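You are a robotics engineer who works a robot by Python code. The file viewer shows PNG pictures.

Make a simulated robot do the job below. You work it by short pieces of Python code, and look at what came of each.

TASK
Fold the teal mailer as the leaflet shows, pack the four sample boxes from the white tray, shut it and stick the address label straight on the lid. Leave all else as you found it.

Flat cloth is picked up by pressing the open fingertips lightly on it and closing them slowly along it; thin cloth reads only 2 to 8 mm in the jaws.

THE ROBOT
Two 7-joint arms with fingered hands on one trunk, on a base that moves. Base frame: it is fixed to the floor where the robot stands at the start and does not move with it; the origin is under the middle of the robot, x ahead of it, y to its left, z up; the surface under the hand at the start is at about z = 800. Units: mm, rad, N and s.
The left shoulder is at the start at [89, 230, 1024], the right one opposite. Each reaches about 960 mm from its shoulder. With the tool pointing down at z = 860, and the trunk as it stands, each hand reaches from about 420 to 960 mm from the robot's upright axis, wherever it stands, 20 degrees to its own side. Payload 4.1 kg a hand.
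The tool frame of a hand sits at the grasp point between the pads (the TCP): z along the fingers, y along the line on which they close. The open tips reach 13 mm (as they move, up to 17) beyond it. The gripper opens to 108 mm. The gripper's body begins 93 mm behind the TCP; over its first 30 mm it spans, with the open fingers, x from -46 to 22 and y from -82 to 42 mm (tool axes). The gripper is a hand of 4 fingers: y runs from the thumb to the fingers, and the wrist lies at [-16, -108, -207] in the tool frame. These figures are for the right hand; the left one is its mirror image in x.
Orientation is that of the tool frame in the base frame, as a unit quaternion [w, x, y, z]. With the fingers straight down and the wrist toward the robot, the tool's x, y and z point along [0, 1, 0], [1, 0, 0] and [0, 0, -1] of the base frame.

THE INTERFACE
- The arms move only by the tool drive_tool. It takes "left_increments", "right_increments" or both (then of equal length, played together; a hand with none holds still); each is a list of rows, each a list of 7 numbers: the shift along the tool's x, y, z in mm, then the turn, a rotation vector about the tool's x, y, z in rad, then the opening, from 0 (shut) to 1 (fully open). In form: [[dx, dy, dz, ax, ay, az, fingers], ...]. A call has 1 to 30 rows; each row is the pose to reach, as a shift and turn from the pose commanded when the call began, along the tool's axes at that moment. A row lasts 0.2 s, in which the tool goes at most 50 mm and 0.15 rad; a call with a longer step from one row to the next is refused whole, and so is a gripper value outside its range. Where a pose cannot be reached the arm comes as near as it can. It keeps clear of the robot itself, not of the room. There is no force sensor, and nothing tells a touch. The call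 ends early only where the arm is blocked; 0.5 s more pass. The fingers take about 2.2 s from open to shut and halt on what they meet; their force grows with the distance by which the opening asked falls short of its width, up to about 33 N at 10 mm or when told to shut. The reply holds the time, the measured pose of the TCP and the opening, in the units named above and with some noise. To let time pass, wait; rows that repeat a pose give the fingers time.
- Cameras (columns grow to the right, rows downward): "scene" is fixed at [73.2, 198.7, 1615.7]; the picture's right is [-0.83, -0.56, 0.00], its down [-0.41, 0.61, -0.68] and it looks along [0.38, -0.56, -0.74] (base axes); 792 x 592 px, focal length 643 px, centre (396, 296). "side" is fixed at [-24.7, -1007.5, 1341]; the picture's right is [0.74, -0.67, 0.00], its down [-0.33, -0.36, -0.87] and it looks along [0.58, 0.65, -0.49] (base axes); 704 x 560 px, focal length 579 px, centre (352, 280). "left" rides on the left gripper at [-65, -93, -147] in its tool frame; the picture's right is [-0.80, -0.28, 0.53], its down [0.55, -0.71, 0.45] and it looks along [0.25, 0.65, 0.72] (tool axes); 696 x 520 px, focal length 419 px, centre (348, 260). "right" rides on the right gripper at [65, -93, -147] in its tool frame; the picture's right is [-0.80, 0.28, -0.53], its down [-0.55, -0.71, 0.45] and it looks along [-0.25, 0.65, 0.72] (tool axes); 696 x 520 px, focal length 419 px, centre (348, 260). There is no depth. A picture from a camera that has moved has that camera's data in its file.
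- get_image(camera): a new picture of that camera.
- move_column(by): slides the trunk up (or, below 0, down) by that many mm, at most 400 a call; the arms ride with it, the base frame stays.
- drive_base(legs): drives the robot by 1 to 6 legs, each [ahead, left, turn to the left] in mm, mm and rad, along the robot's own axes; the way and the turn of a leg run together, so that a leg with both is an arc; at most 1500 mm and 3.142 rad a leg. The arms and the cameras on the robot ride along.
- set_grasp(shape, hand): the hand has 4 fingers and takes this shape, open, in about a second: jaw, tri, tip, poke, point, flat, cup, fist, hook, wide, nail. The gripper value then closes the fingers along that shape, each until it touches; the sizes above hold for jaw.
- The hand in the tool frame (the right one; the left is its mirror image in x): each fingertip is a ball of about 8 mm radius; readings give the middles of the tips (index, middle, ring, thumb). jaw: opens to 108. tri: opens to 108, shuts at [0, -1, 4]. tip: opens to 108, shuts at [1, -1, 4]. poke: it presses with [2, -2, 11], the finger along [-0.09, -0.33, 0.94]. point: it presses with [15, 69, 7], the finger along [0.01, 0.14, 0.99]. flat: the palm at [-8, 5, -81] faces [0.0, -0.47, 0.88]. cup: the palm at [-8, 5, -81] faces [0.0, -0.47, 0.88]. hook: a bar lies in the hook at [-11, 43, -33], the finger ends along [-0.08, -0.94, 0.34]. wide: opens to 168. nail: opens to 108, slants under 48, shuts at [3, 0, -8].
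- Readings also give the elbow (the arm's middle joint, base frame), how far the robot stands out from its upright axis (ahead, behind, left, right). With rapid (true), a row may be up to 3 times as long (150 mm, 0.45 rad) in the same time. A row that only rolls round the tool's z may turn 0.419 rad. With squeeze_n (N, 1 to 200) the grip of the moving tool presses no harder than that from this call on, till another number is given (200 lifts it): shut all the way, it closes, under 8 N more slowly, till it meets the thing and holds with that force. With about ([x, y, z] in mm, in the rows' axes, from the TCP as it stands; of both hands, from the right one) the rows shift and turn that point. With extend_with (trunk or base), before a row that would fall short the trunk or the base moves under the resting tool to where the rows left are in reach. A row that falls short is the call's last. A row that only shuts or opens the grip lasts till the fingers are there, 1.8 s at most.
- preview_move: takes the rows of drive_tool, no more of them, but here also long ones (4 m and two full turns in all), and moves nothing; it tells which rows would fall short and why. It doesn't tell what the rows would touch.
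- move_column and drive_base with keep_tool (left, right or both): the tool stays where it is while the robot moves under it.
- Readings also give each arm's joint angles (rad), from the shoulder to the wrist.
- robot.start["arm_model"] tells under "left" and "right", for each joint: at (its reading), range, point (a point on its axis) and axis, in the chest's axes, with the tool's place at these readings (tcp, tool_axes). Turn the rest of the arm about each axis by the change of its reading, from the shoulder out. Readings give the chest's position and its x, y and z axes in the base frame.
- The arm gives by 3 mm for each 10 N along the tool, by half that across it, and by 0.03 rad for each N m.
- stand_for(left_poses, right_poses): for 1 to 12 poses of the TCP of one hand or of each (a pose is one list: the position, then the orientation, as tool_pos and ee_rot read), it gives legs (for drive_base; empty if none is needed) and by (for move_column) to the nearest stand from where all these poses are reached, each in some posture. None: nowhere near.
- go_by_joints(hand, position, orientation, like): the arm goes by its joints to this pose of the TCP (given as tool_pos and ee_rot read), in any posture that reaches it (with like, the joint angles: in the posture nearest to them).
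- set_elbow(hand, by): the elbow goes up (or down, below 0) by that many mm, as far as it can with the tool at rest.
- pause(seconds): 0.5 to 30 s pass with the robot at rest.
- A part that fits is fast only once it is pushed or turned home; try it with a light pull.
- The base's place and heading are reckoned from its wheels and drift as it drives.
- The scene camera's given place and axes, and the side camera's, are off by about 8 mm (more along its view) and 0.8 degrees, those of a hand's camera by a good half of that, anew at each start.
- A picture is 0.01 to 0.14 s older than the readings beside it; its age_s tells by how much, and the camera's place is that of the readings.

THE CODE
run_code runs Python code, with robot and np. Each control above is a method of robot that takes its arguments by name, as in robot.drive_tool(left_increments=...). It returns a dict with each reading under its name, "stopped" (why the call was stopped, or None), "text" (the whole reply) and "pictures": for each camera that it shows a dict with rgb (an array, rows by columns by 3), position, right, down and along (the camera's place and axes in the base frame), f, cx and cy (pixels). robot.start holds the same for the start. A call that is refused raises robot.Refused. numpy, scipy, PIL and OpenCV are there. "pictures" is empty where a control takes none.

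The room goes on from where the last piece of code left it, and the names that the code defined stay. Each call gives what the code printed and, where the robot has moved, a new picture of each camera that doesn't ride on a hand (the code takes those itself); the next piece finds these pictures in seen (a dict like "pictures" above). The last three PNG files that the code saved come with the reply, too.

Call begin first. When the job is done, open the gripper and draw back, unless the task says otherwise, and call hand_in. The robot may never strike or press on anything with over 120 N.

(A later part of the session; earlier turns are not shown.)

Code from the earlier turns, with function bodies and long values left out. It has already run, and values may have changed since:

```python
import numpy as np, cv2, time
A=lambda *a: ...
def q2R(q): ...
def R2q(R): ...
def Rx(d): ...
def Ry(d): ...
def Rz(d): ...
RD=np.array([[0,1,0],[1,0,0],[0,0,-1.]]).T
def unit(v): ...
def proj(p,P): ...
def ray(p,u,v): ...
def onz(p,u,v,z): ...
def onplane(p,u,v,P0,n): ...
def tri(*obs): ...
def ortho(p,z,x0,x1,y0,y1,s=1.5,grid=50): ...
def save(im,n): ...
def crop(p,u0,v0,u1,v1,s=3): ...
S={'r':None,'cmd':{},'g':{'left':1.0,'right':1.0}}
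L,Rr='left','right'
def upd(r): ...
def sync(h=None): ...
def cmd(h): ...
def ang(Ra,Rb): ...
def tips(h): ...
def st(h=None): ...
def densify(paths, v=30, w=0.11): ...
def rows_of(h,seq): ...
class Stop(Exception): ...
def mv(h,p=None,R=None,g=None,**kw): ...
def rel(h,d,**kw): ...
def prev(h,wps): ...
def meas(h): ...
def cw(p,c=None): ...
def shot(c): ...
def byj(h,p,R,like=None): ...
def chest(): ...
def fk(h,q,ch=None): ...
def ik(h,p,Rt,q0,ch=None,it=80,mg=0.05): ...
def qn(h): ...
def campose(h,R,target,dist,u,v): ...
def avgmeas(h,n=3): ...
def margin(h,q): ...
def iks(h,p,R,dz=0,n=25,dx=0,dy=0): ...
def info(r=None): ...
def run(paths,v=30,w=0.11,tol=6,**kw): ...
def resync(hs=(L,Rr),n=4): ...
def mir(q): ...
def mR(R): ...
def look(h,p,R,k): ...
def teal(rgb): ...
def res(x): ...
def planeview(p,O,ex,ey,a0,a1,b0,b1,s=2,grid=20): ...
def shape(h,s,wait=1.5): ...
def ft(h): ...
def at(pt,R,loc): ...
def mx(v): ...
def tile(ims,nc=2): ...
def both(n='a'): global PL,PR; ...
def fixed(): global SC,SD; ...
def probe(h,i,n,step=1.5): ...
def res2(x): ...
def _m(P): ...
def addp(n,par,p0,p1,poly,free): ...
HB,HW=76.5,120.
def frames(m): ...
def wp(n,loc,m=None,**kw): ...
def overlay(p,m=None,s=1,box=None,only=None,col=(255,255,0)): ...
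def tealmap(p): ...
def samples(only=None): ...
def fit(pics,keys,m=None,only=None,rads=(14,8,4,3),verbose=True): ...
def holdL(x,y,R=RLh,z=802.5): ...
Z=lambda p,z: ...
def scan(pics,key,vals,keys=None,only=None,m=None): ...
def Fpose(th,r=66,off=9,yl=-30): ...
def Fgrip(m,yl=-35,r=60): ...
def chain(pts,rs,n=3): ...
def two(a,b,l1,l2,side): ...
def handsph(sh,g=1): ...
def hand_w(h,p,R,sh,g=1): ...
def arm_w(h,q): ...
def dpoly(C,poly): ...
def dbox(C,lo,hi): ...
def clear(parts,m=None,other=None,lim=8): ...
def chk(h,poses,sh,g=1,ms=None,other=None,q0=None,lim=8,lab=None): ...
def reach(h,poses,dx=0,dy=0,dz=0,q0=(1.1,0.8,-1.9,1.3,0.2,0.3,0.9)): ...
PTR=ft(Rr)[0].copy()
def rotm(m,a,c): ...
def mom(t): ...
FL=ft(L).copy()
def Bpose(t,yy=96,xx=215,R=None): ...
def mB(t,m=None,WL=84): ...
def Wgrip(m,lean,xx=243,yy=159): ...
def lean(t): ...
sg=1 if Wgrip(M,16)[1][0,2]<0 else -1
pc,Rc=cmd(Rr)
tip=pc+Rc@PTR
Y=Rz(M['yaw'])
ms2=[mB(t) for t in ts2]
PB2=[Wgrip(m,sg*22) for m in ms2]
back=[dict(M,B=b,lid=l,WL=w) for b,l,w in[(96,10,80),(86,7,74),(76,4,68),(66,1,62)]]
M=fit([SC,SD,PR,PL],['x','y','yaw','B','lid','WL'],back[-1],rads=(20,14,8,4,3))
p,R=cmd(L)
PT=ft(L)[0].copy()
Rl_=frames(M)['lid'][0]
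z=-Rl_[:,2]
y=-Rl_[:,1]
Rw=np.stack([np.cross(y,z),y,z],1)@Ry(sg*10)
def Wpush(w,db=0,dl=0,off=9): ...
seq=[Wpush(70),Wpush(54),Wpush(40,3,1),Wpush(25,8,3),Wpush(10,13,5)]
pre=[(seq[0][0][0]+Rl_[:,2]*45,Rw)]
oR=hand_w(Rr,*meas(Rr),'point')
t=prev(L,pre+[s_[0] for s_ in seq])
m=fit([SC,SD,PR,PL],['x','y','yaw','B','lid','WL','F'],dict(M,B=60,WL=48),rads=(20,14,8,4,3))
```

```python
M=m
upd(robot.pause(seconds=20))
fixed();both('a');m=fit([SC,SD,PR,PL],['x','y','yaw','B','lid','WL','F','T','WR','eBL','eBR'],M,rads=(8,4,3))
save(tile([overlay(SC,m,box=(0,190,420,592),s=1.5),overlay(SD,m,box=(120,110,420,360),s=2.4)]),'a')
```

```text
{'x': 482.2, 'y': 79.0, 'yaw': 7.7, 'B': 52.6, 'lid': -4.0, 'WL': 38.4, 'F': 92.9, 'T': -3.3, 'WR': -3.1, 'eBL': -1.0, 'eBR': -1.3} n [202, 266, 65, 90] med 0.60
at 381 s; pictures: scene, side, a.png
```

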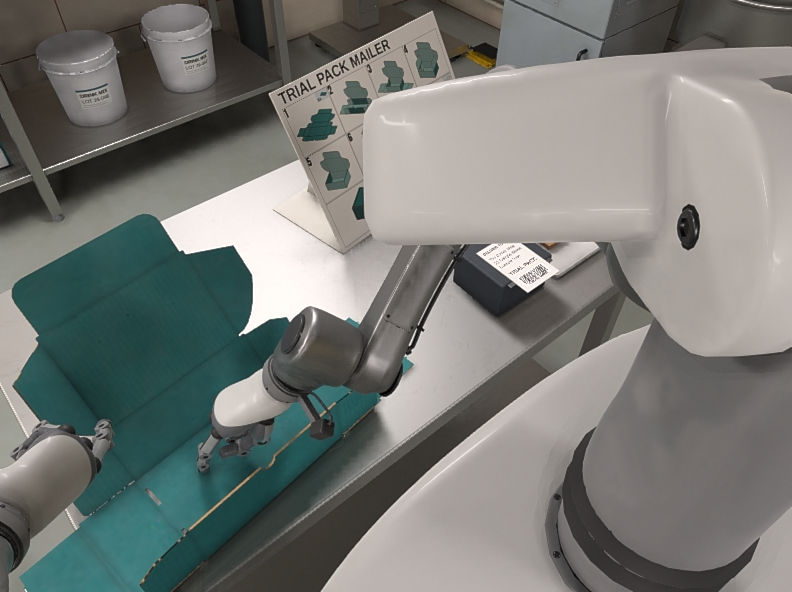

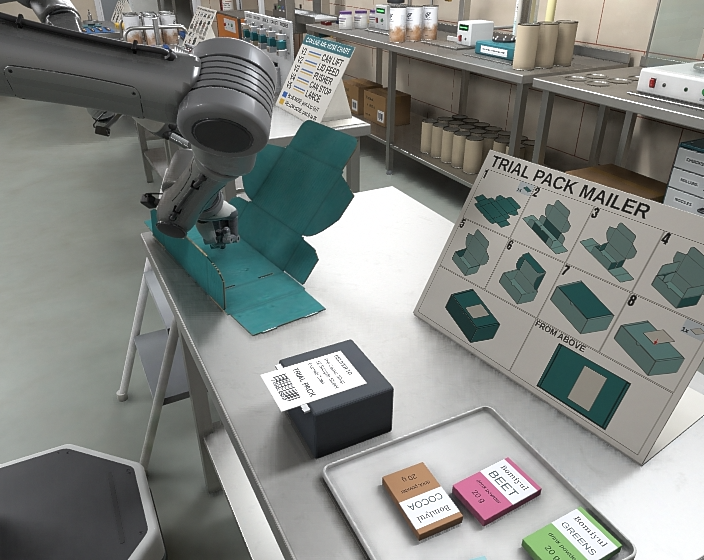

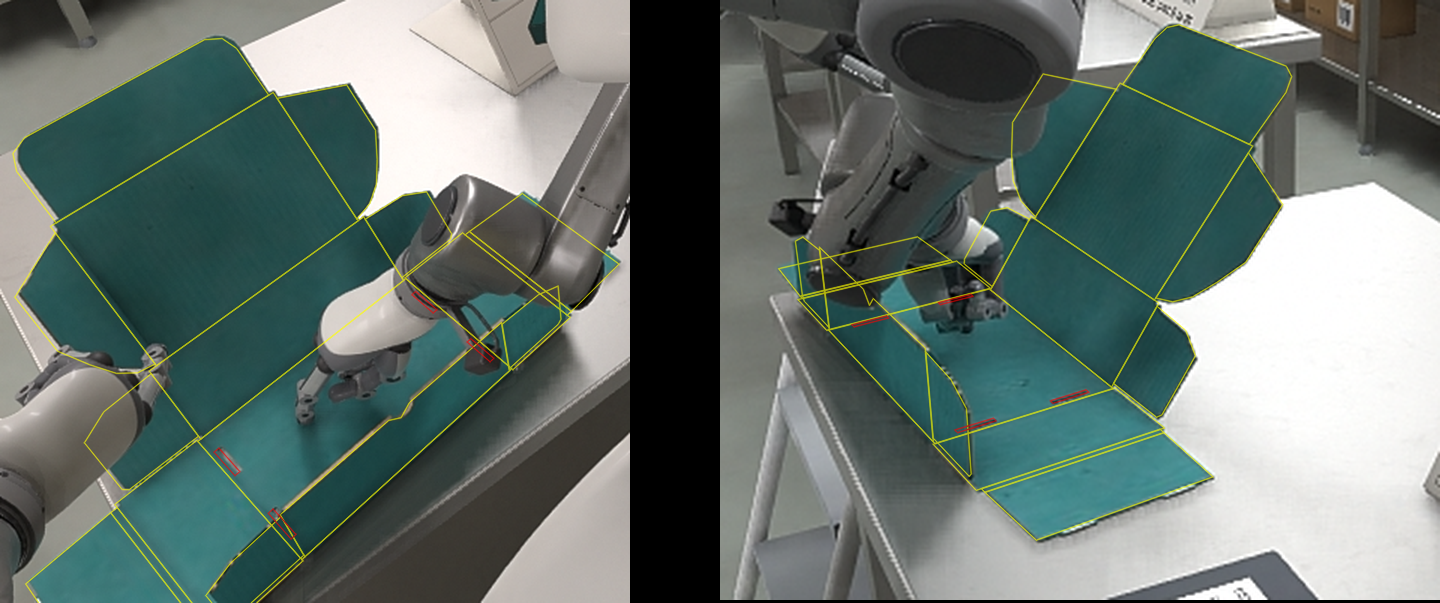

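```python
M.update(B=52.5,lid=-4,WL=38.5,F=93)
def Wroot(m,a,xx=236,yy=122,d=0):
    # jaw from the side, thumb in front of the wing; a = hand angle about the wing crease
    Rw,tw=frames(dict(m,WL=a))['WL']
    z=-Rw[:,1];y=-Rw[:,2];R=np.stack([np.cross(y,z),y,z],1)
    return wp('WL',(xx,yy,0),m)-z*d,R
seq=[(Wroot(M,30,d=95),0.45,M),(Wroot(M,30,d=40),0.45,M),(Wroot(M,30),0.45,M),(Wroot(M,30),0,M)]
for a in(15,0,-15,-25):
    mm=dict(M,WL=min(38.5,a+15));seq.append((Wroot(mm,a),0,mm))
P=[(s_[0][0],s_[0][1],s_[1]) for s_ in seq]
q0,e=ik(L,*P[0][:2],qn(L));print(np.round(q0,2).tolist(),e,np.degrees(ang(cmd(L)[1],P[0][1])))
for o in iks(L,*P[0][:2])[:4]:print('%.2f'%o[0],np.round(o[1],2).tolist(),o[2])
chk(L,P,'jaw',ms=[s_[2] for s_ in seq],other=oR,lim=12);st(L)
```

```text
[1.61, 1.19, -2.51, 1.98, -0.68, -0.63, -1.79] 0.04232281553554037 175.4366254551299
0.54 [0.18, 0.82, -0.17, 1.95, -2.32, 0.96, -1.15] [ 145.2  577.8 1004.5]
0.54 [0.26, 0.99, -0.34, 1.95, -2.32, 0.84, -0.97] [ 161.3  611.9 1054.5]
0.54 [0.26, 0.99, -0.34, 1.95, -2.32, 0.83, -0.96] [ 161.9  612.8 1056.2]
0.53 [0.16, 0.74, -0.09, 1.95, -2.33, 1.02, -1.24] [139.5 557.4 982.3]
0 ik0 mg0.06 
1 ik0 mg0.09 
2 ik0 mg0.11 
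3 ik0 mg0.11 i/WL:-2 m/WL:-2 t/WL:-2 r/WL:-1 i/lid:1 m/lid:1 t/lid:3 r/lid:4
4 ik0 mg0.53 m/WL:-3 i/WL:-3 r/WL:-2 t/WL:-1 m/lid:-0 i/lid:-0 r/lid:3 t/lid:4
5 ik0 mg0.52 i/WL:-3 m/WL:-3 r/WL:-2 t/WL:-1 i/lid:-0 m/lid:-0 r/lid:3 t/lid:4
6 ik0 mg0.47 m/WL:-3 i/WL:-3 r/WL:-2 t/WL:-1 m/lid:-0 i/lid:-0 r/lid:3 t/lid:4
7 ik0 mg0.49 m/WL:-3 i/WL:-3 r/WL:-2 t/WL:-1 m/lid:-0 i/lid:-0 r/lid:3 t/lid:4
left pos [513.8 272.3 987.5] err [ 1.5  0.5 -1.4] aerr 0.005 gap 0.1 q [1.3, 1.38, -2.09, 2.3, -0.78, -0.7, 1.0] t 380.8
at 381 s; pictures: none, as the robot has not moved
```

```python
p,R=cmd(L);mv(L,(450,400,1060));shape(L,'jaw',0);mv(L,g=0.45)
pp,RR=Wroot(M,30,d=170);pp=pp+[0,0,30]
q0,e=ik(L,pp,RR,[0.3,1.0,-0.4,1.95,-2.3,0.84,-0.97]);print(pp,np.round(q0,2).tolist(),e)
byj(L,pp,RR,q0);st(L);print(info())
t=prev(L,P);print(t[:200])
chk(L,P,'jaw',ms=[s_[2] for s_ in seq],other=oR,lim=0)
both('a')
```

```text
[ 554.5  357.  1014.3] [0.15, 1.25, -0.24, 2.02, -2.09, 0.73, -0.99] 0.004638354429618819
left pos [ 553.5  357.4 1013.8] err [-1.   0.4 -0.5] aerr 0.001 gap 48.5 q [0.13, 1.26, -0.23, 2.03, -2.09, 0.72, -0.98] t 388.6
[]
every row is in reach
left fingertips at the last pose, as now bent (base frame): [[703.0, 24.0, 910.0], [691.0, 26.0, 896.0], [683.0, 30.0, 882.0], [657.0, 59.0, 939.0]]
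0 ik0 mg0.54 
1 ik0 mg0.43 
2 ik0 mg0.36 
3 ik0 mg0.36 i/WL:-2 m/WL:-2 t/WL:-2 r/WL:-1
4 ik0 mg0.90 m/WL:-3 i/WL:-3 r/WL:-2 t/WL:-1 m/lid:-0 i/lid:-0
5 ik0 mg0.80 i/WL:-3 m/WL:-3 r/WL:-2 t/WL:-1 i/lid:-0 m/lid:-0
6 ik0 mg0.43 m/WL:-3 i/WL:-3 r/WL:-2 t/WL:-1 m/lid:-0 i/lid:-0
7 ik0 mg0.27 m/WL:-3 i/WL:-3 r/WL:-2 t/WL:-1 m/lid:-0 i/lid:-0
at 389 s; pictures: scene, side, a.png
```

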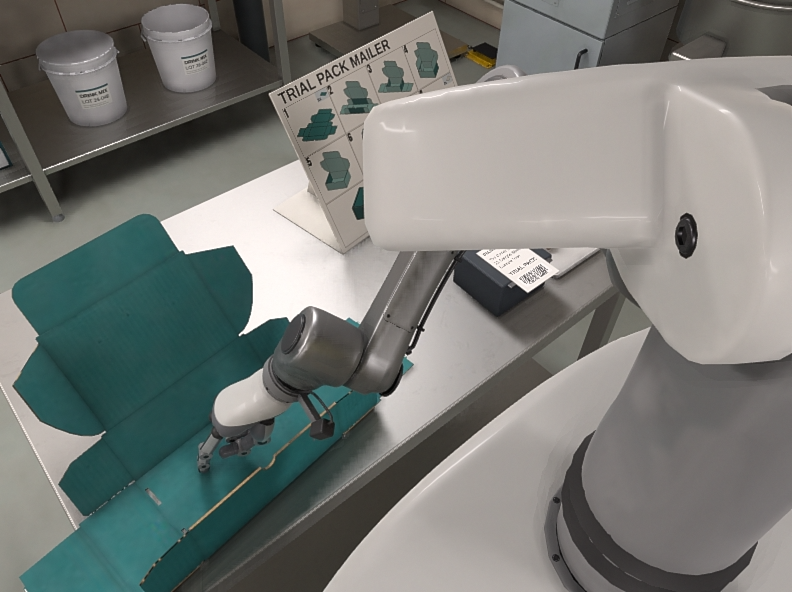

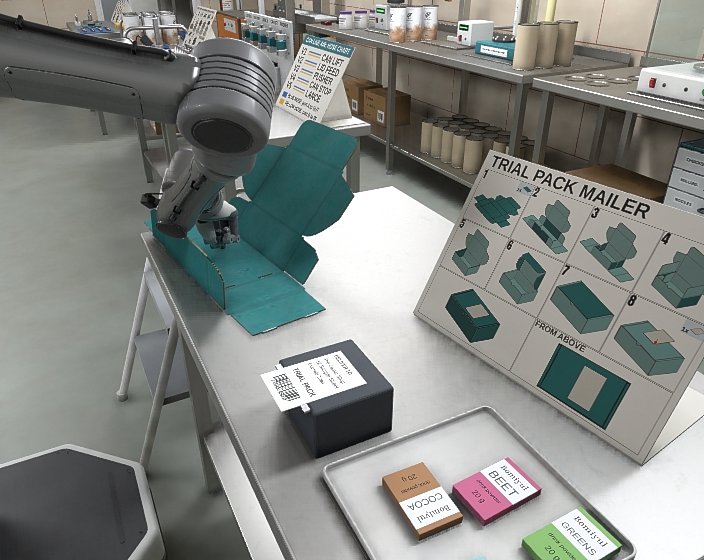

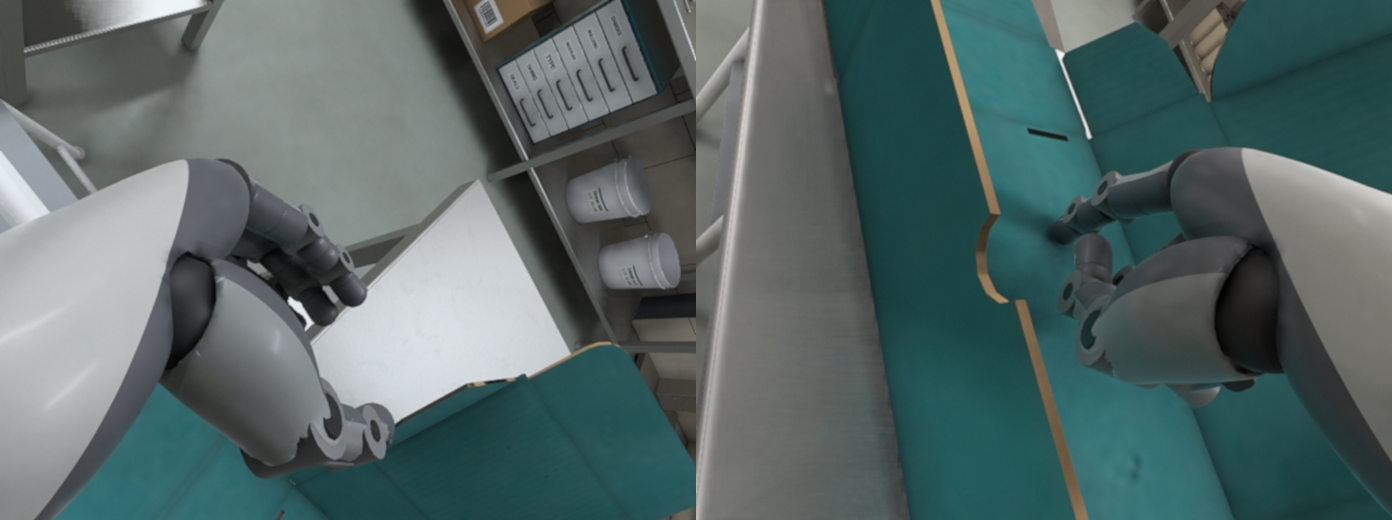

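```python
run({L:P[:3]},v=15);mv(L,g=0,squeeze_n=15);upd(robot.pause(seconds=0.5));st(L)
run({L:P[4:]},v=6,w=0.07,tol=9);st(L)
fixed();both('a');m=fit([SC,SD,PR],['x','y','yaw','B','lid','WL'],dict(M,WL=-8),rads=(14,8,4,3))
```

```text
left pos [637.  220.2 926.5] err [-0.2  0.5 -1.4] aerr 0.002 gap 0.1 q [0.4, 0.8, -0.46, 1.84, -2.5, 0.89, -0.9] t 394.5
left pos [645.1 221.4 921.5] err [ 1.1 -1.5 -0.1] aerr 0.004 gap 0.1 q [0.5, 0.53, -0.44, 0.9, -0.86, 1.15, -2.72] t 398.0
{'x': 483.9, 'y': 77.7, 'yaw': 8.6, 'B': 55.1, 'lid': -4.9, 'WL': -13.8} n [224, 281, 66] med 0.49
at 398 s; pictures: scene, side, a.png
```

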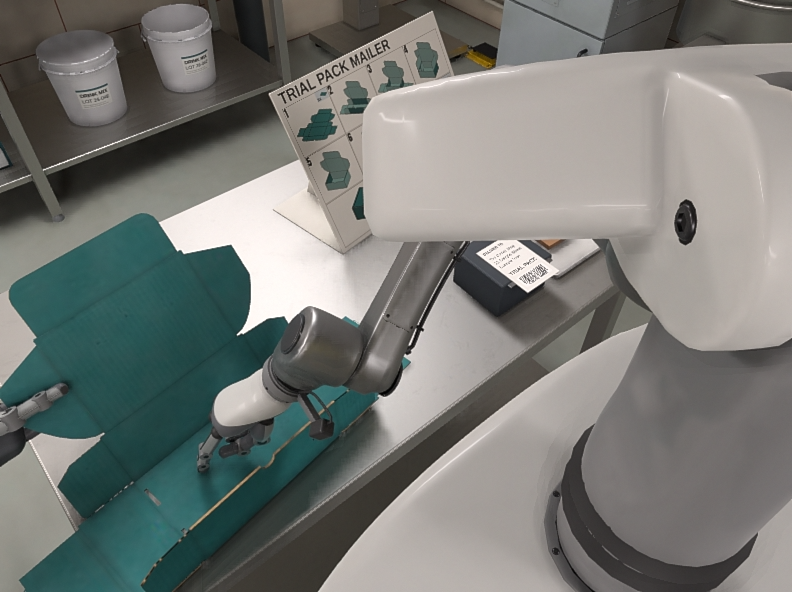

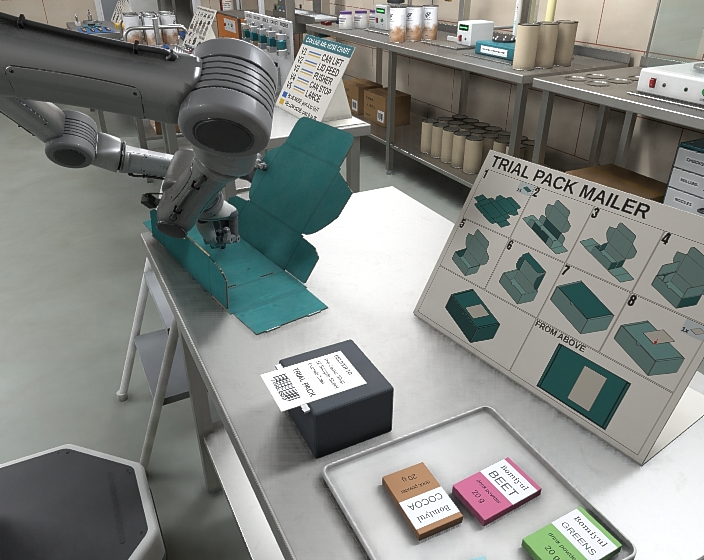

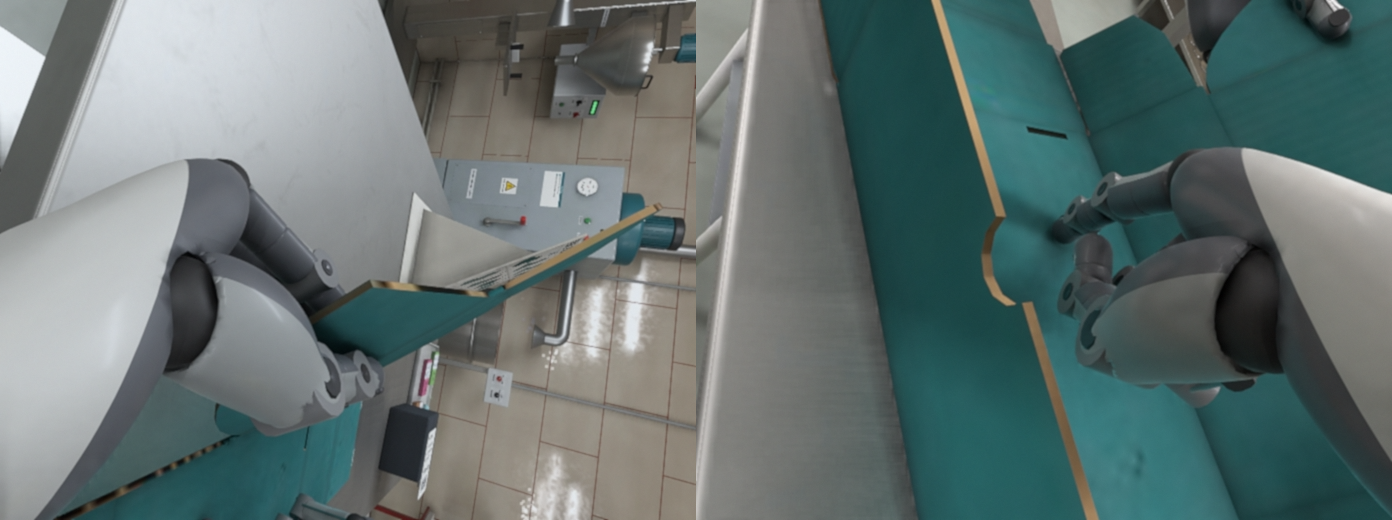

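```python
M.update(x=m['x'],y=m['y'],yaw=m['yaw'],WL=5)
st_=[(53,-3),(60,0),(70,4),(80,8),(90,11),(98,12),(105,13)]
ms=[dict(M,B=b,lid=l,WL=5) for b,l in st_]
P=[Wroot(mm,3) for mm in ms]
R=Y@Ry(-11)@Y.T@Rc; o=hand_w(Rr,at(tip+[0,0,6],R,PTR),R,'point')
chk(L,P,'jaw',0,ms=ms,other=o,lim=12);t=prev(L,P);print(t[:200]);print(clear(o,ms[-1],lim=15))
if t.startswith('every'):
    run({L:[Wroot(ms[0],-10),P[0]]},v=6,w=0.07,tol=9)
    mv(Rr,at(tip+[-1,0,0],R,PTR),R,w=0.04,tol=12);mv(L,g=0,squeeze_n=25)
    run({L:P[1:]},v=7,w=0.06,tol=9);st()
    fixed();both('a');m=fit([SC,SD,PR],['x','y','yaw','B','lid','WL'],ms[-1],rads=(14,8,4,3))
```

```text
0 ik0 mg0.91 t/WL:-2 i/WL:-2 m/WL:-2 r/WL:-1 m/lid:2 i/lid:2 t/lid:3 r/lid:5
1 ik0 mg0.73 t/WL:-2 m/WL:-2 i/WL:-2 r/WL:-1 i/lid:2 m/lid:2 t/lid:3 r/lid:5
2 ik0 mg0.36 t/WL:-2 m/WL:-2 i/WL:-2 r/WL:-1 m/lid:2 i/lid:2 t/lid:3 r/lid:5
3 ik1 mg0.05 t/WL:-2 m/WL:-2 i/WL:-2 r/WL:-1 m/lid:2 i/lid:2 t/lid:3 r/lid:5
4 ik174 mg0.05 t/WL:-2 i/WL:-2 m/WL:-2 r/WL:-1 i/lid:2 m/lid:2 t/lid:3 r/lid:5
5 ik291 mg0.05 t/WL:-2 m/WL:-2 i/WL:-2 r/WL:-1 m/lid:2 i/lid:2 t/lid:3 r/lid:5
6 ik386 mg0.05 t/WL:-2 m/WL:-2 i/WL:-2 r/WL:-1 m/lid:2 i/lid:2 t/lid:3 r/lid:5
left hand would fall short: row 5, 6, 7 (row 5: joint 7 at its end (1 is at the shoulder); short by 28.0 mm and 0.209 rad; another posture of the arm reaches the last pose; with extend_with the robot 
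i/base:-1 i/table:2 t/F:2 palm/lid:9
at 398 s; pictures: scene, side
```

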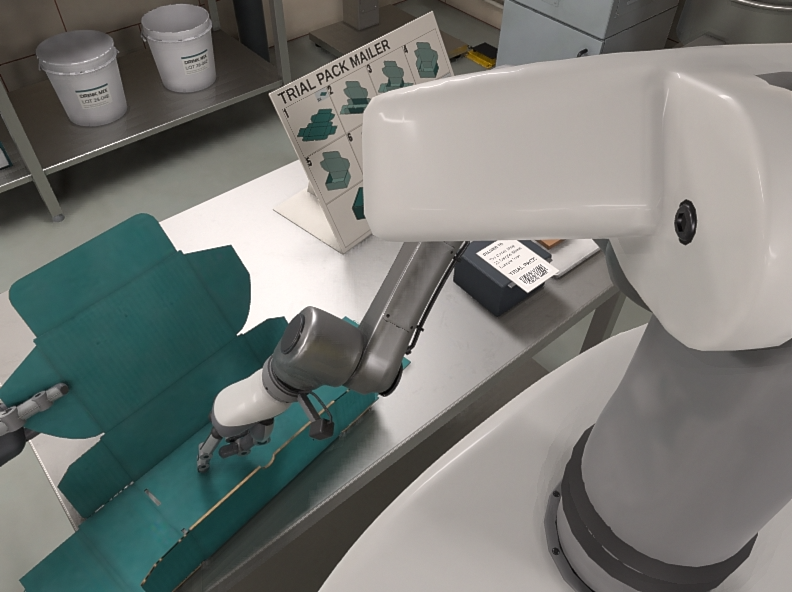

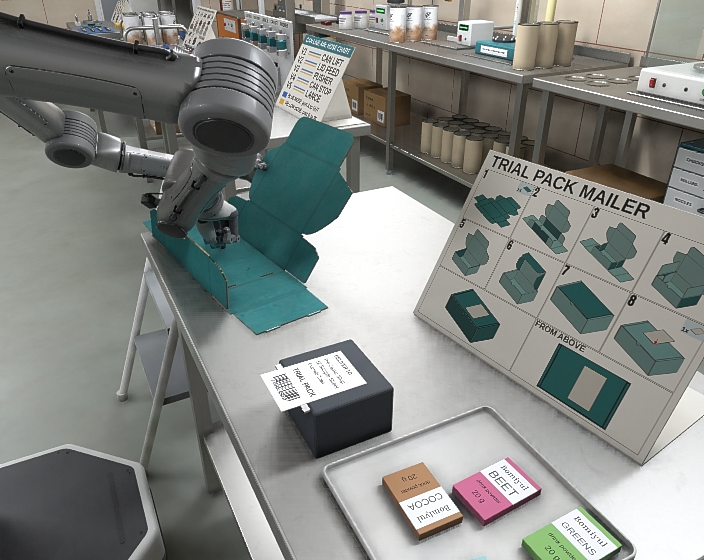

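```python
run({L:[Wroot(ms[0],-10),P[0]]},v=6,w=0.07,tol=9)
run({L:P[1:3]},v=7,w=0.06,tol=9);st(L)
fixed();m=fit([SC,SD],['x','y','yaw','B','lid','WL'],ms[2],rads=(14,8,4,3))
mv(L,g=0.6,squeeze_n=200);p,R=cmd(L);mv(L,p-R[:,2]*100)
fixed();both('a');M=fit([SC,SD,PR],['x','y','yaw','B','lid','WL'],dict(m,B=62,lid=1,WL=8),rads=(20,14,8,4,3))
```

```text
left pos [589.5 216.7 951.6] err [ 0.5 -0.1 -0.4] aerr 0.005 gap 0.1 q [0.13, 0.64, -0.36, 1.63, -1.28, 0.4, -2.62] t 402.4
{'x': 483.4, 'y': 77.4, 'yaw': 8.8, 'B': 73.9, 'lid': -0.2, 'WL': 3.2} n [215, 226] med 0.53
{'x': 484.1, 'y': 77.6, 'yaw': 8.8, 'B': 63.7, 'lid': -1.5, 'WL': -7.6} n [220, 259, 66] med 0.52
at 406 s; pictures: scene, side, a.png
```

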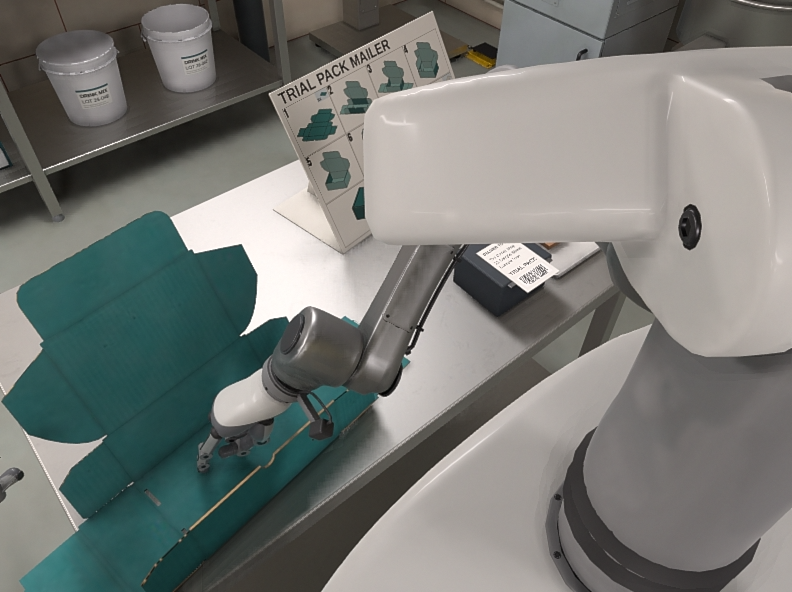

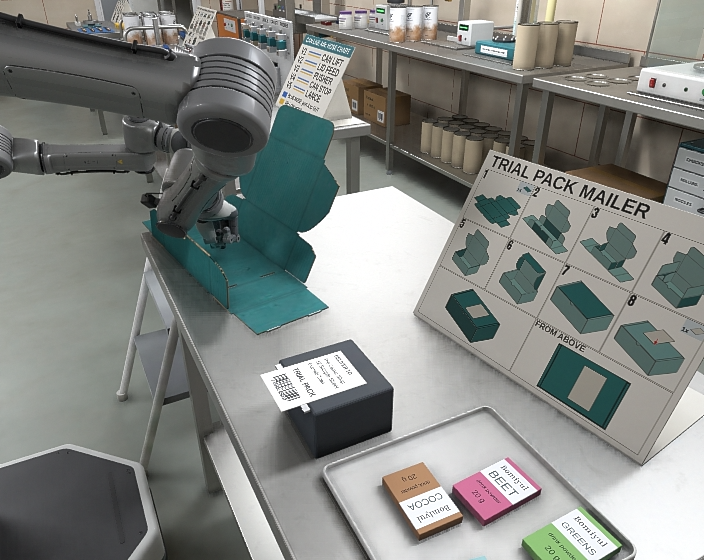

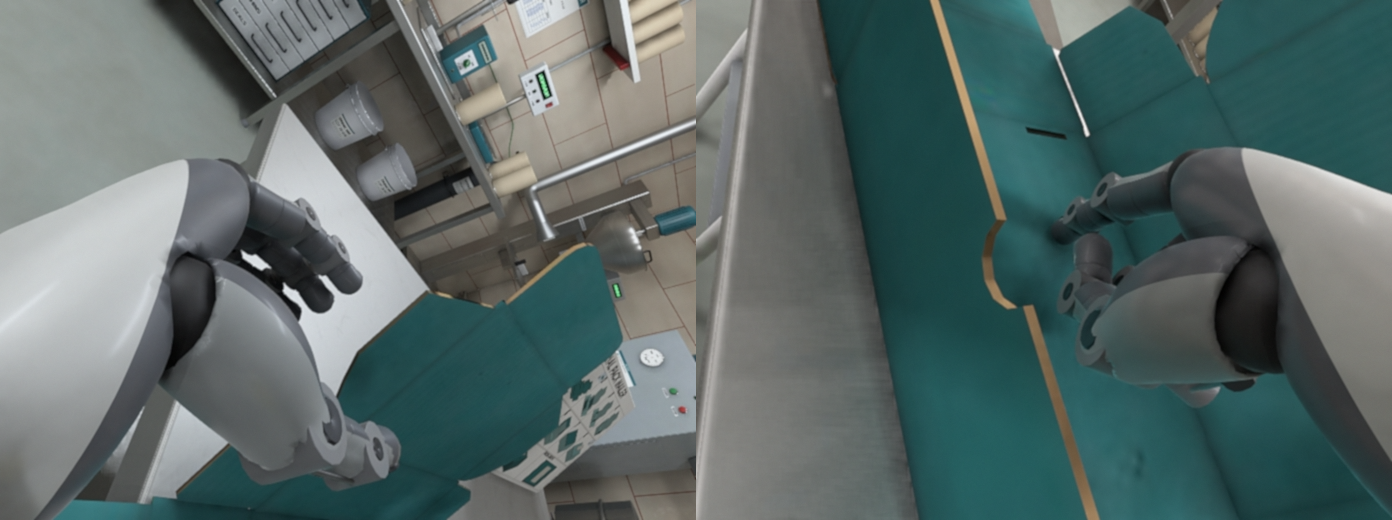

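```python
Y=Rz(M['yaw']);PTL=A(-15.3,68,0);FLR=mx(FL)
def Bfinger(t,yl=88,roll=None,m=None,off=9.5,r=66,yaw=-90):
    m=dict(m or M,B=t);roll=np.interp(t,[60,90,120,140],[36,14,8,10]) if roll is None else roll
    R=Rz(m['yaw'])@Ry(roll)@Rz(yaw)@RD
    return at(wp('B',(HB+r,yl,-off),m),R,PTL),R
def Fstop(f,yl=88,m=None,off=9.5,r=62):
    m=dict(m or M,F=f);R=Rz(m['yaw']+20)@Ry(-4)@RD
    return at(wp('F',(-HB-r,yl,-off),m),R,(FLR[1]+FLR[2])/2),R
tb=[60,64,75,90,105,120,130,138];tf=[90,93,100,110,118,122,124,126]
ms=[dict(M,B=b,F=f,lid=0) for b,f in zip(tb,tf)];ms[0]=M
PLs=[Bfinger(60,215),Bfinger(60)]+[Bfinger(t) for t in tb[1:]];PRs=[Fstop(f) for f in tf]
for dx,dy,dz in[(0,0,0),(0,60,0),(-40,60,0),(0,60,60),(-30,60,40),(30,60,60)]:
    print(dx,dy,dz,reach(L,PLs[::2],dx,dy,dz),reach(Rr,PRs[::3],dx,dy,dz,qn(Rr)))
q=A(1.2,0.7,-2.1,1.0,0,0.6,1.2)
chk(L,PLs,'point',ms=[M]+ms,q0=q,lim=10)
for w,mm,l in zip(PRs,ms,PLs[1:]): print(clear(hand_w(Rr,*w,'flat'),mm,hand_w(L,*l,'point'),lim=15))
```

```text
0 0 0 ['0.05', '0.12', '0.22', '0.25', '0.25'] ['0.18', '0.21', '0.24']
0 60 0 ['0.05', '0.11', '0.22', '0.26', '0.26'] ['0.09', '0.12', '0.15']
-40 60 0 ['X1', '0.38', '0.66', '0.64', '0.63'] ['0.13', '0.16', '0.20']
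0 60 60 ['0.05', '0.12', '0.27', '0.32', '0.32'] ['0.26', '0.29', '0.32']
-30 60 40 ['X10', '0.12', '0.32', '0.35', '0.35'] ['0.23', '0.26', '0.29']
30 60 60 ['0.05', '0.11', '0.25', '0.31', '0.31'] ['0.25', '0.26', '0.29']
0 ik0 mg0.20 
1 ik0 mg0.24 i/B:6 t/WL:6 i/lid:7
2 ik0 mg0.26 t/WL:1 i/B:1 i/lid:3 palm/WL:5 i/WL:9
3 ik0 mg0.30 i/B:1 t/WL:3 i/lid:3
4 ik0 mg0.34 i/B:1 i/lid:4 t/WL:5
5 ik0 mg0.34 i/B:1 i/lid:6
6 ik0 mg0.35 i/B:1 i/lid:7
7 ik0 mg0.35 i/B:1 i/lid:8
8 ik0 mg0.35 i/B:1 i/lid:8
m/F:5 r/F:7 m/eFL:14
m/F:2 r/F:3 m/eFL:12
m/F:2 r/F:4 m/eFL:11
m/F:2 r/F:4 m/eFL:11
m/F:1 r/F:5 m/eFL:11
m/F:1 r/F:5 m/eFL:11
m/F:1 r/F:5 m/eFL:11
m/F:1 r/F:5 m/eFL:11
at 406 s; pictures: none, as the robot has not moved
```

```python
p,R=cmd(L);mv(L,p-R[:,2]*60+[-40,0,60])
shape(L,'point',0)
Rm=Y@Rz(-85)@RD;pm=A(520,430,1000);q0,e=ik(L,pm,Rm,[1.2,1.1,-2.0,1.5,-0.1,0.4,1.2]);print(np.round(q0,2).tolist(),e)
byj(L,pm,Rm,q0);PTL=ft(L)[0].copy();print(PTL)
PL0=[Bfinger(58,235,yaw=-94,roll=38),Bfinger(58,88,yaw=-94,roll=38)]
chk(L,PL0,'point',lim=12);t=prev(L,PL0);print(t[:100])
# right hand out of the box
rel(Rr,(0,0,20),tol=10);rel(Rr,(-10,0,90));mv(Rr,(330,20,960),Rz(28)@Ry(-4)@RD);shape(Rr,'flat',2);FLR=ft(Rr).copy();print(FLR)
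if t.startswith('every'):
    run({L:PL0[:1]},v=20);run({L:PL0[1:]},v=12)
p,R=Fstop(93,off=12);mv(Rr,p+Y@A(-25,0,10),R);mv(Rr,p,R,v=8);st()
fixed();both('a');M=fit([SC,SD,PR],['x','y','yaw','B','lid','WL','F'],rads=(8,4,3))
```

```text
[1.69, 1.49, -2.29, 1.7, -0.34, 0.71, 1.41] 0.13797199806617083
[-14.7  66.9  -0.6]
0 ik5 mg0.05 
1 ik0 mg0.19 i/B:7 i/lid:9
left hand would fall short: row 1 (row 1: the arm is stretched; short by 4.0 mm and 0.017 rad; anoth
STOP None ['right hand out of reach, approached as far as the arm can: row 4 (row 4: joint 3, 4 at its end (1 is at the shoulder); short by 17.0 mm and 0.052 rad)', "right joints allow a turn about the tool's z of: [0.0, -6.283]"]
left pos [520.2 430.2 997.6] err [ 0.2  0.2 -2.4] aerr 0.005 gap 103.9 q [1.66, 1.51, -2.25, 1.7, -0.36, 0.72, 1.43] t 416.9
right pos [374.9  30.4 941.8] err [ 44.9  10.4 -18.2] aerr 0.168 gap 0.0 q [1.93, 0.52, -2.56, 2.52, -0.1, -1.08, 2.49] t 416.9
Traceback (most recent call last):
  File "code71", line 8, in <module>
    rel(Rr,(0,0,20),tol=10);rel(Rr,(-10,0,90));mv(Rr,(330,20,960),Rz(28)@Ry(-4)@RD);shape(Rr,'flat',2);FLR=ft(Rr).copy();print(FLR)
                                               ~~^^^^^^^^^^^^^^^^^^^^^^^^^^^^^^^^^^
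Stop
at 417 s; pictures: scene, side
```

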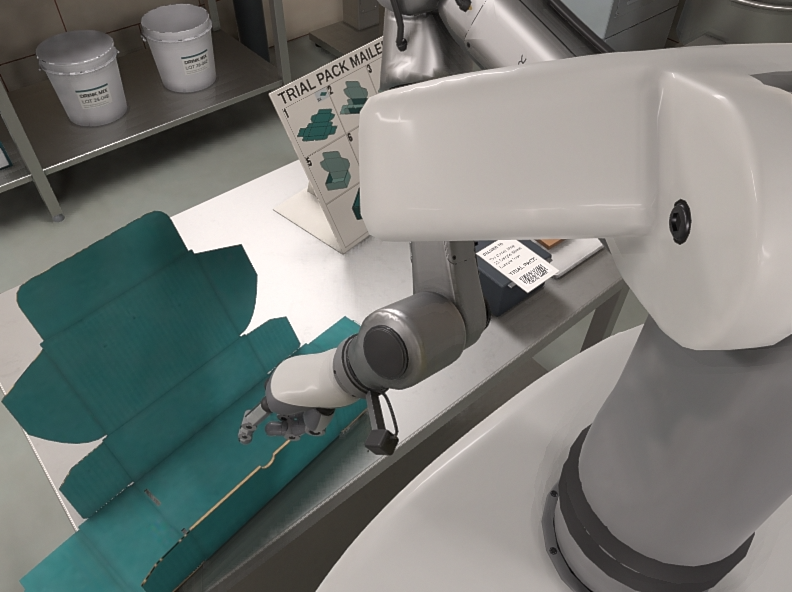

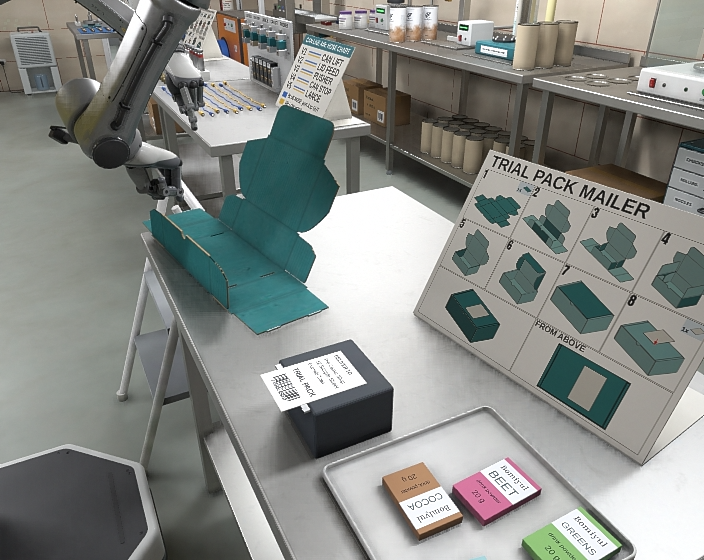

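```python
shape(Rr,'flat',2);FLR=ft(Rr).copy();print(FLR)
p,R=Fstop(93,off=13)
PR0=[(p+Y@A(5,-10,45),R),(p+Y@A(-8,0,22),R),(p,R)]
chk(Rr,PR0,'flat',lim=15);print(prev(Rr,PR0)[:250]);print(p)
PL0=[Bfinger(57,225,yaw=-86,roll=33),Bfinger(57,160,yaw=-92,roll=37),Bfinger(58,88,yaw=-94,roll=38)]
chk(L,PL0,'point',lim=12);t=prev(L,PL0);print(t[:100])
```

```text
[[ 12.8 104.1 -25.8]
 [-11.8 115.8 -21.3]
 [-34.3 104.9 -25.7]
 [ 13.3  53.5 -29.9]]
0 ik5 mg0.05 
1 ik0 mg0.05 m/F:15
2 ik0 mg0.05 m/F:5 r/F:6 m/eFL:14
right hand would fall short: row 1 (row 1: joint 3, 4 at its end (1 is at the shoulder); short by 114.0 mm and 0.14 rad; another posture of the arm reaches the last pose; with extend_with the robot looks for a place from which the rows are in reach)

[279.3 119.4 831.5]
0 ik0 mg0.24 
1 ik0 mg0.23 i/eBL:8 i/WL:12
2 ik0 mg0.23 i/B:7 i/lid:9
every row is in reach
left fingertips at the last pose, as now bent (base frame): [[616.0, 20.0, 851
at 420 s; pictures: scene, side
```

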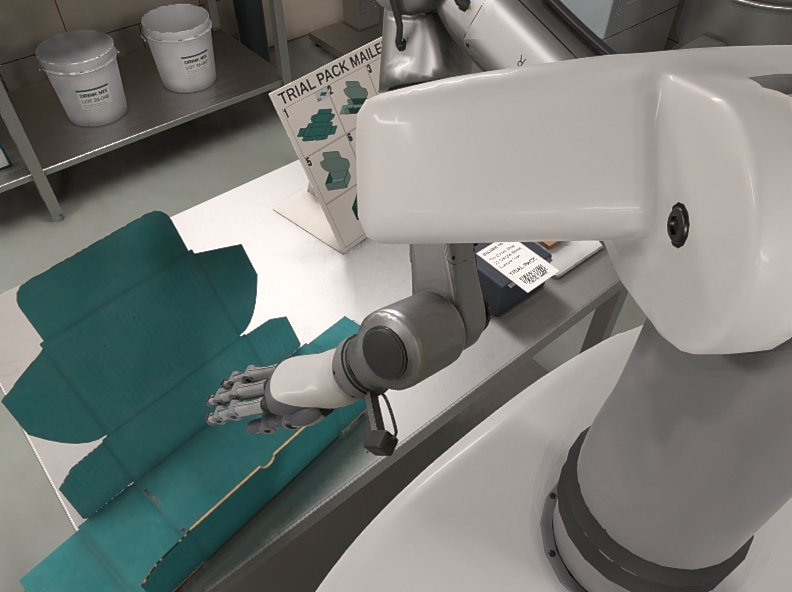

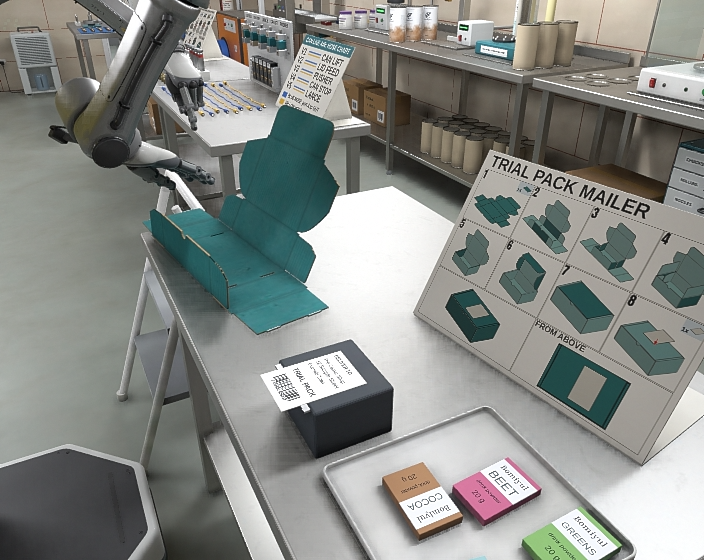

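```python
upd(robot.move_column(by=60));sync()
mv(Rr,(400,60,930),Rz(35)@Ry(-4)@RD)
upd(robot.set_elbow(hand='right',by=-120));sync(Rr);st(Rr);print(S['r']['right_elbow'],chest()[0])
chk(Rr,PR0,'flat',lim=15);print(prev(Rr,PR0)[:250])
chk(L,PL0,'point',lim=12);t=prev(L,PL0);print(t[:200])
```

```text
right pos [399.2  59.6 930.6] err [0. 0. 0.] aerr 0.000 gap 0.0 q [1.16, 0.7, -1.94, 2.35, 0.02, -1.25, 1.73] t 423.7
[297.2, -429.7, 1222.0] [ -13.9   62.8 1318.7]
0 ik0 mg0.20 
1 ik0 mg0.27 m/F:15
2 ik0 mg0.34 m/F:5 r/F:6 m/eFL:14
every row is in reach
right fingertips at the last pose, as now bent (base frame): [[397.0, 78.0, 864.0], [414.0, 56.0, 860.0], [409.0, 31.0, 864.0], [348.0, 67.0, 865.0]]
0 ik0 mg0.21 
1 ik15 mg0.05 i/eBL:8 i/WL:12
2 ik22 mg0.05 i/B:7 i/lid:9
left hand would fall short: row 2, 3 (row 2: joint 3 at its end (1 is at the shoulder); short by 28.0 mm and 0.052 rad; the last pose is in reach with the trunk moved by -50.0 mm; with extend_with the
at 424 s; pictures: scene, side
```

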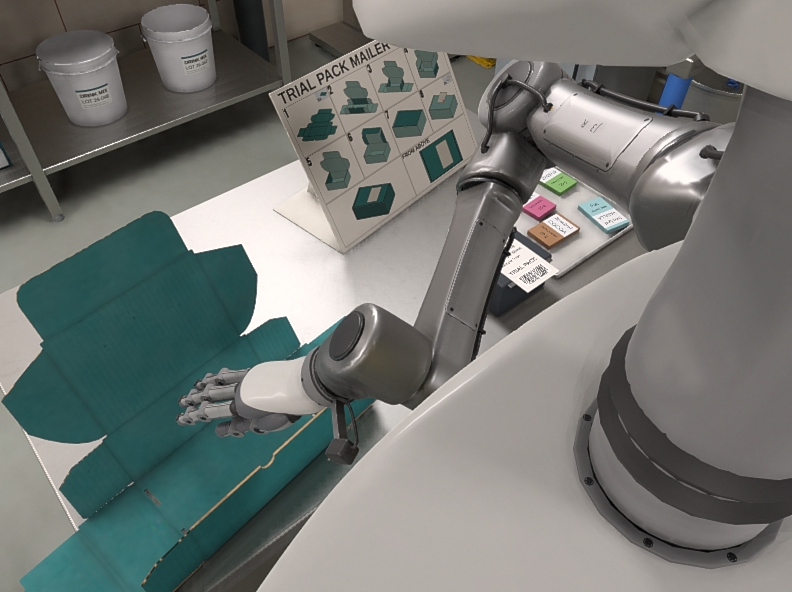

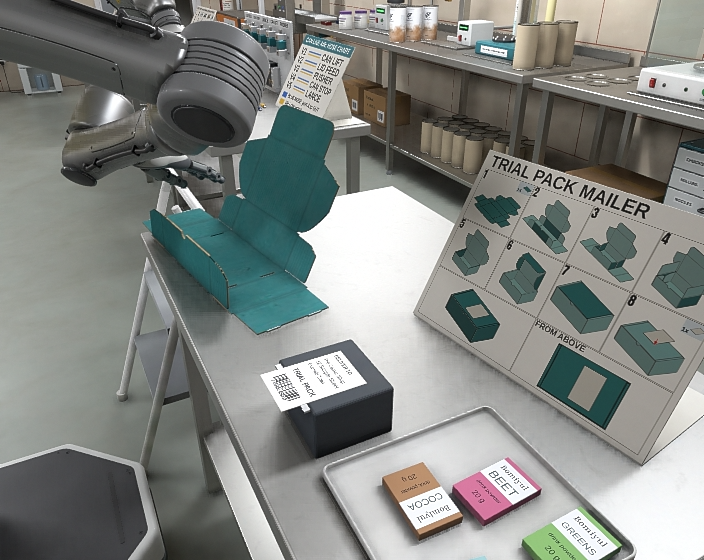

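```python
run({Rr:PR0[:1]},v=25);run({Rr:[(PR0[1][0]+Y@A(-6,0,0),PR0[1][1]),(PR0[2][0]+Y@A(-6,0,0),PR0[2][1])]},v=10)
upd(robot.move_column(by=-45,keep_tool='right'));print(info());sync();st()
t=prev(L,PL0);print(t[:200])
if t.startswith('every'):
    run({L:PL0[:1]},v=20);run({L:PL0[1:]},v=12)
    mv(Rr,*PR0[2],v=5);st()
    fixed();both('a');M=fit([SC,SD,PR],['x','y','yaw','B','lid','WL','F'],rads=(8,4,3))
```

```text
[]
left pos [ 520.9  430.7 1014.7] err [0. 0. 0.] aerr 0.000 gap 103.9 q [1.66, 1.51, -2.25, 1.7, -0.36, 0.73, 1.43] t 428.4
right pos [272.9 120.  832.7] err [0. 0. 0.] aerr 0.000 gap 0.0 q [0.92, 0.33, -2.04, 2.31, -0.12, -1.7, 1.85] t 428.4
every row is in reach
left fingertips at the last pose, as now bent (base frame): [[614.0, 20.0, 851.0], [685.0, 85.0, 880.0], [701.0, 84.0, 875.0], [641.0, 50.0, 870.0]]
left pos [595.9 249.6 838.1] err [ 2.4 -0.4 -0.5] aerr 0.003 gap 103.9 q [1.15, 0.48, -2.14, 0.38, -0.02, 1.58, 1.6] t 435.0
right pos [279.7 119.4 829.8] err [ 0.3  0.  -1.7] aerr 0.006 gap 0.0 q [0.92, 0.34, -2.03, 2.31, -0.11, -1.71, 1.84] t 435.0
{'x': 484.1, 'y': 77.8, 'yaw': 8.8, 'B': 63.0, 'lid': -0.5, 'WL': 3.7, 'F': 91.6} n [269, 220, 63] med 0.50
at 435 s; pictures: scene, side, a.png
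```

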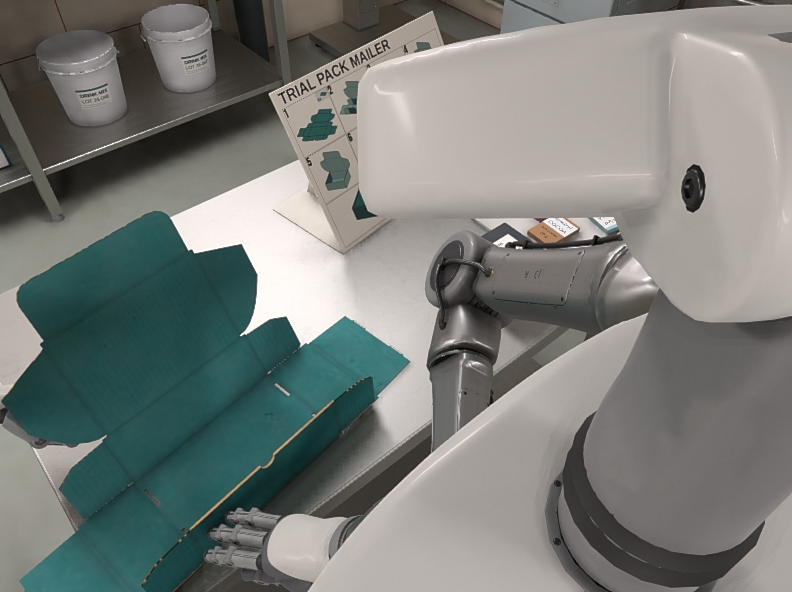

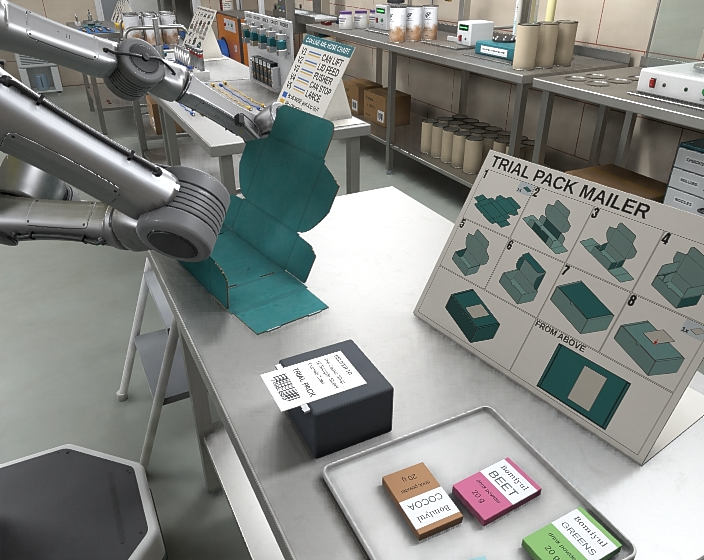

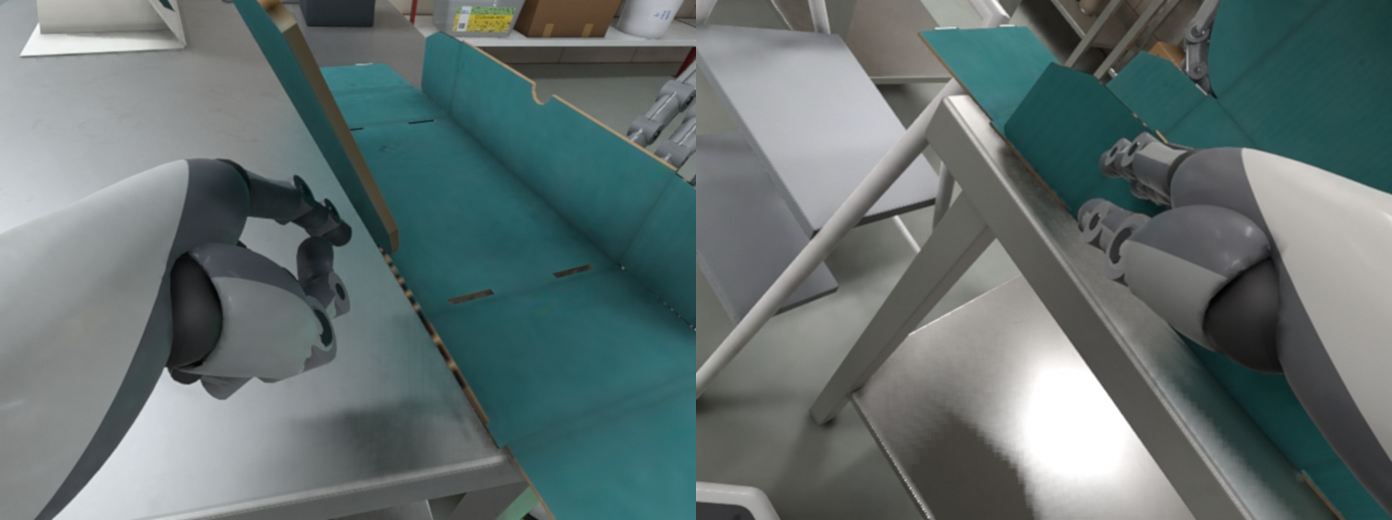

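```python
def sq(tb,tf,m=None):
    run({L:[Bfinger(b,88,m=m,yaw=-94,roll=np.interp(b,[60,90,120,140],[38,18,10,12])) for b in tb],Rr:[Fstop(f,84,m=m) for f in tf]},v=4,w=0.05,tol=9)
sq([64,75,90,105],[92,100,110,118]);st();print(ft(L)[0],ft(Rr)[1])
fixed();both('a');m=fit([SC,SD,PR,PL],['x','y','yaw','z','ry','B','lid','F'],dict(M,B=103,F=116),rads=(20,14,8,4,3))
```

```text
left pos [547.2 243.8 860.6] err [ 0.5  0.8 -0.4] aerr 0.009 gap 103.9 q [1.31, 0.95, -2.0, 1.39, -0.36, 0.74, 1.58] t 438.6
right pos [307.7 119.  827.1] err [-2.3 -1.1 -1. ] aerr 0.007 gap 0.0 q [0.96, 0.38, -1.99, 2.27, -0.08, -1.62, 1.83] t 438.6
[-14.7  66.9  -0.6] [-11.8 115.8 -21.3]
{'x': 476.5, 'y': 77.6, 'yaw': 9.1, 'z': 800.8, 'ry': 0.7, 'B': 98.8, 'lid': 1.8, 'F': 124.2} n [243, 182, 68, 127] med 0.61
at 439 s; pictures: scene, side, a.png
```

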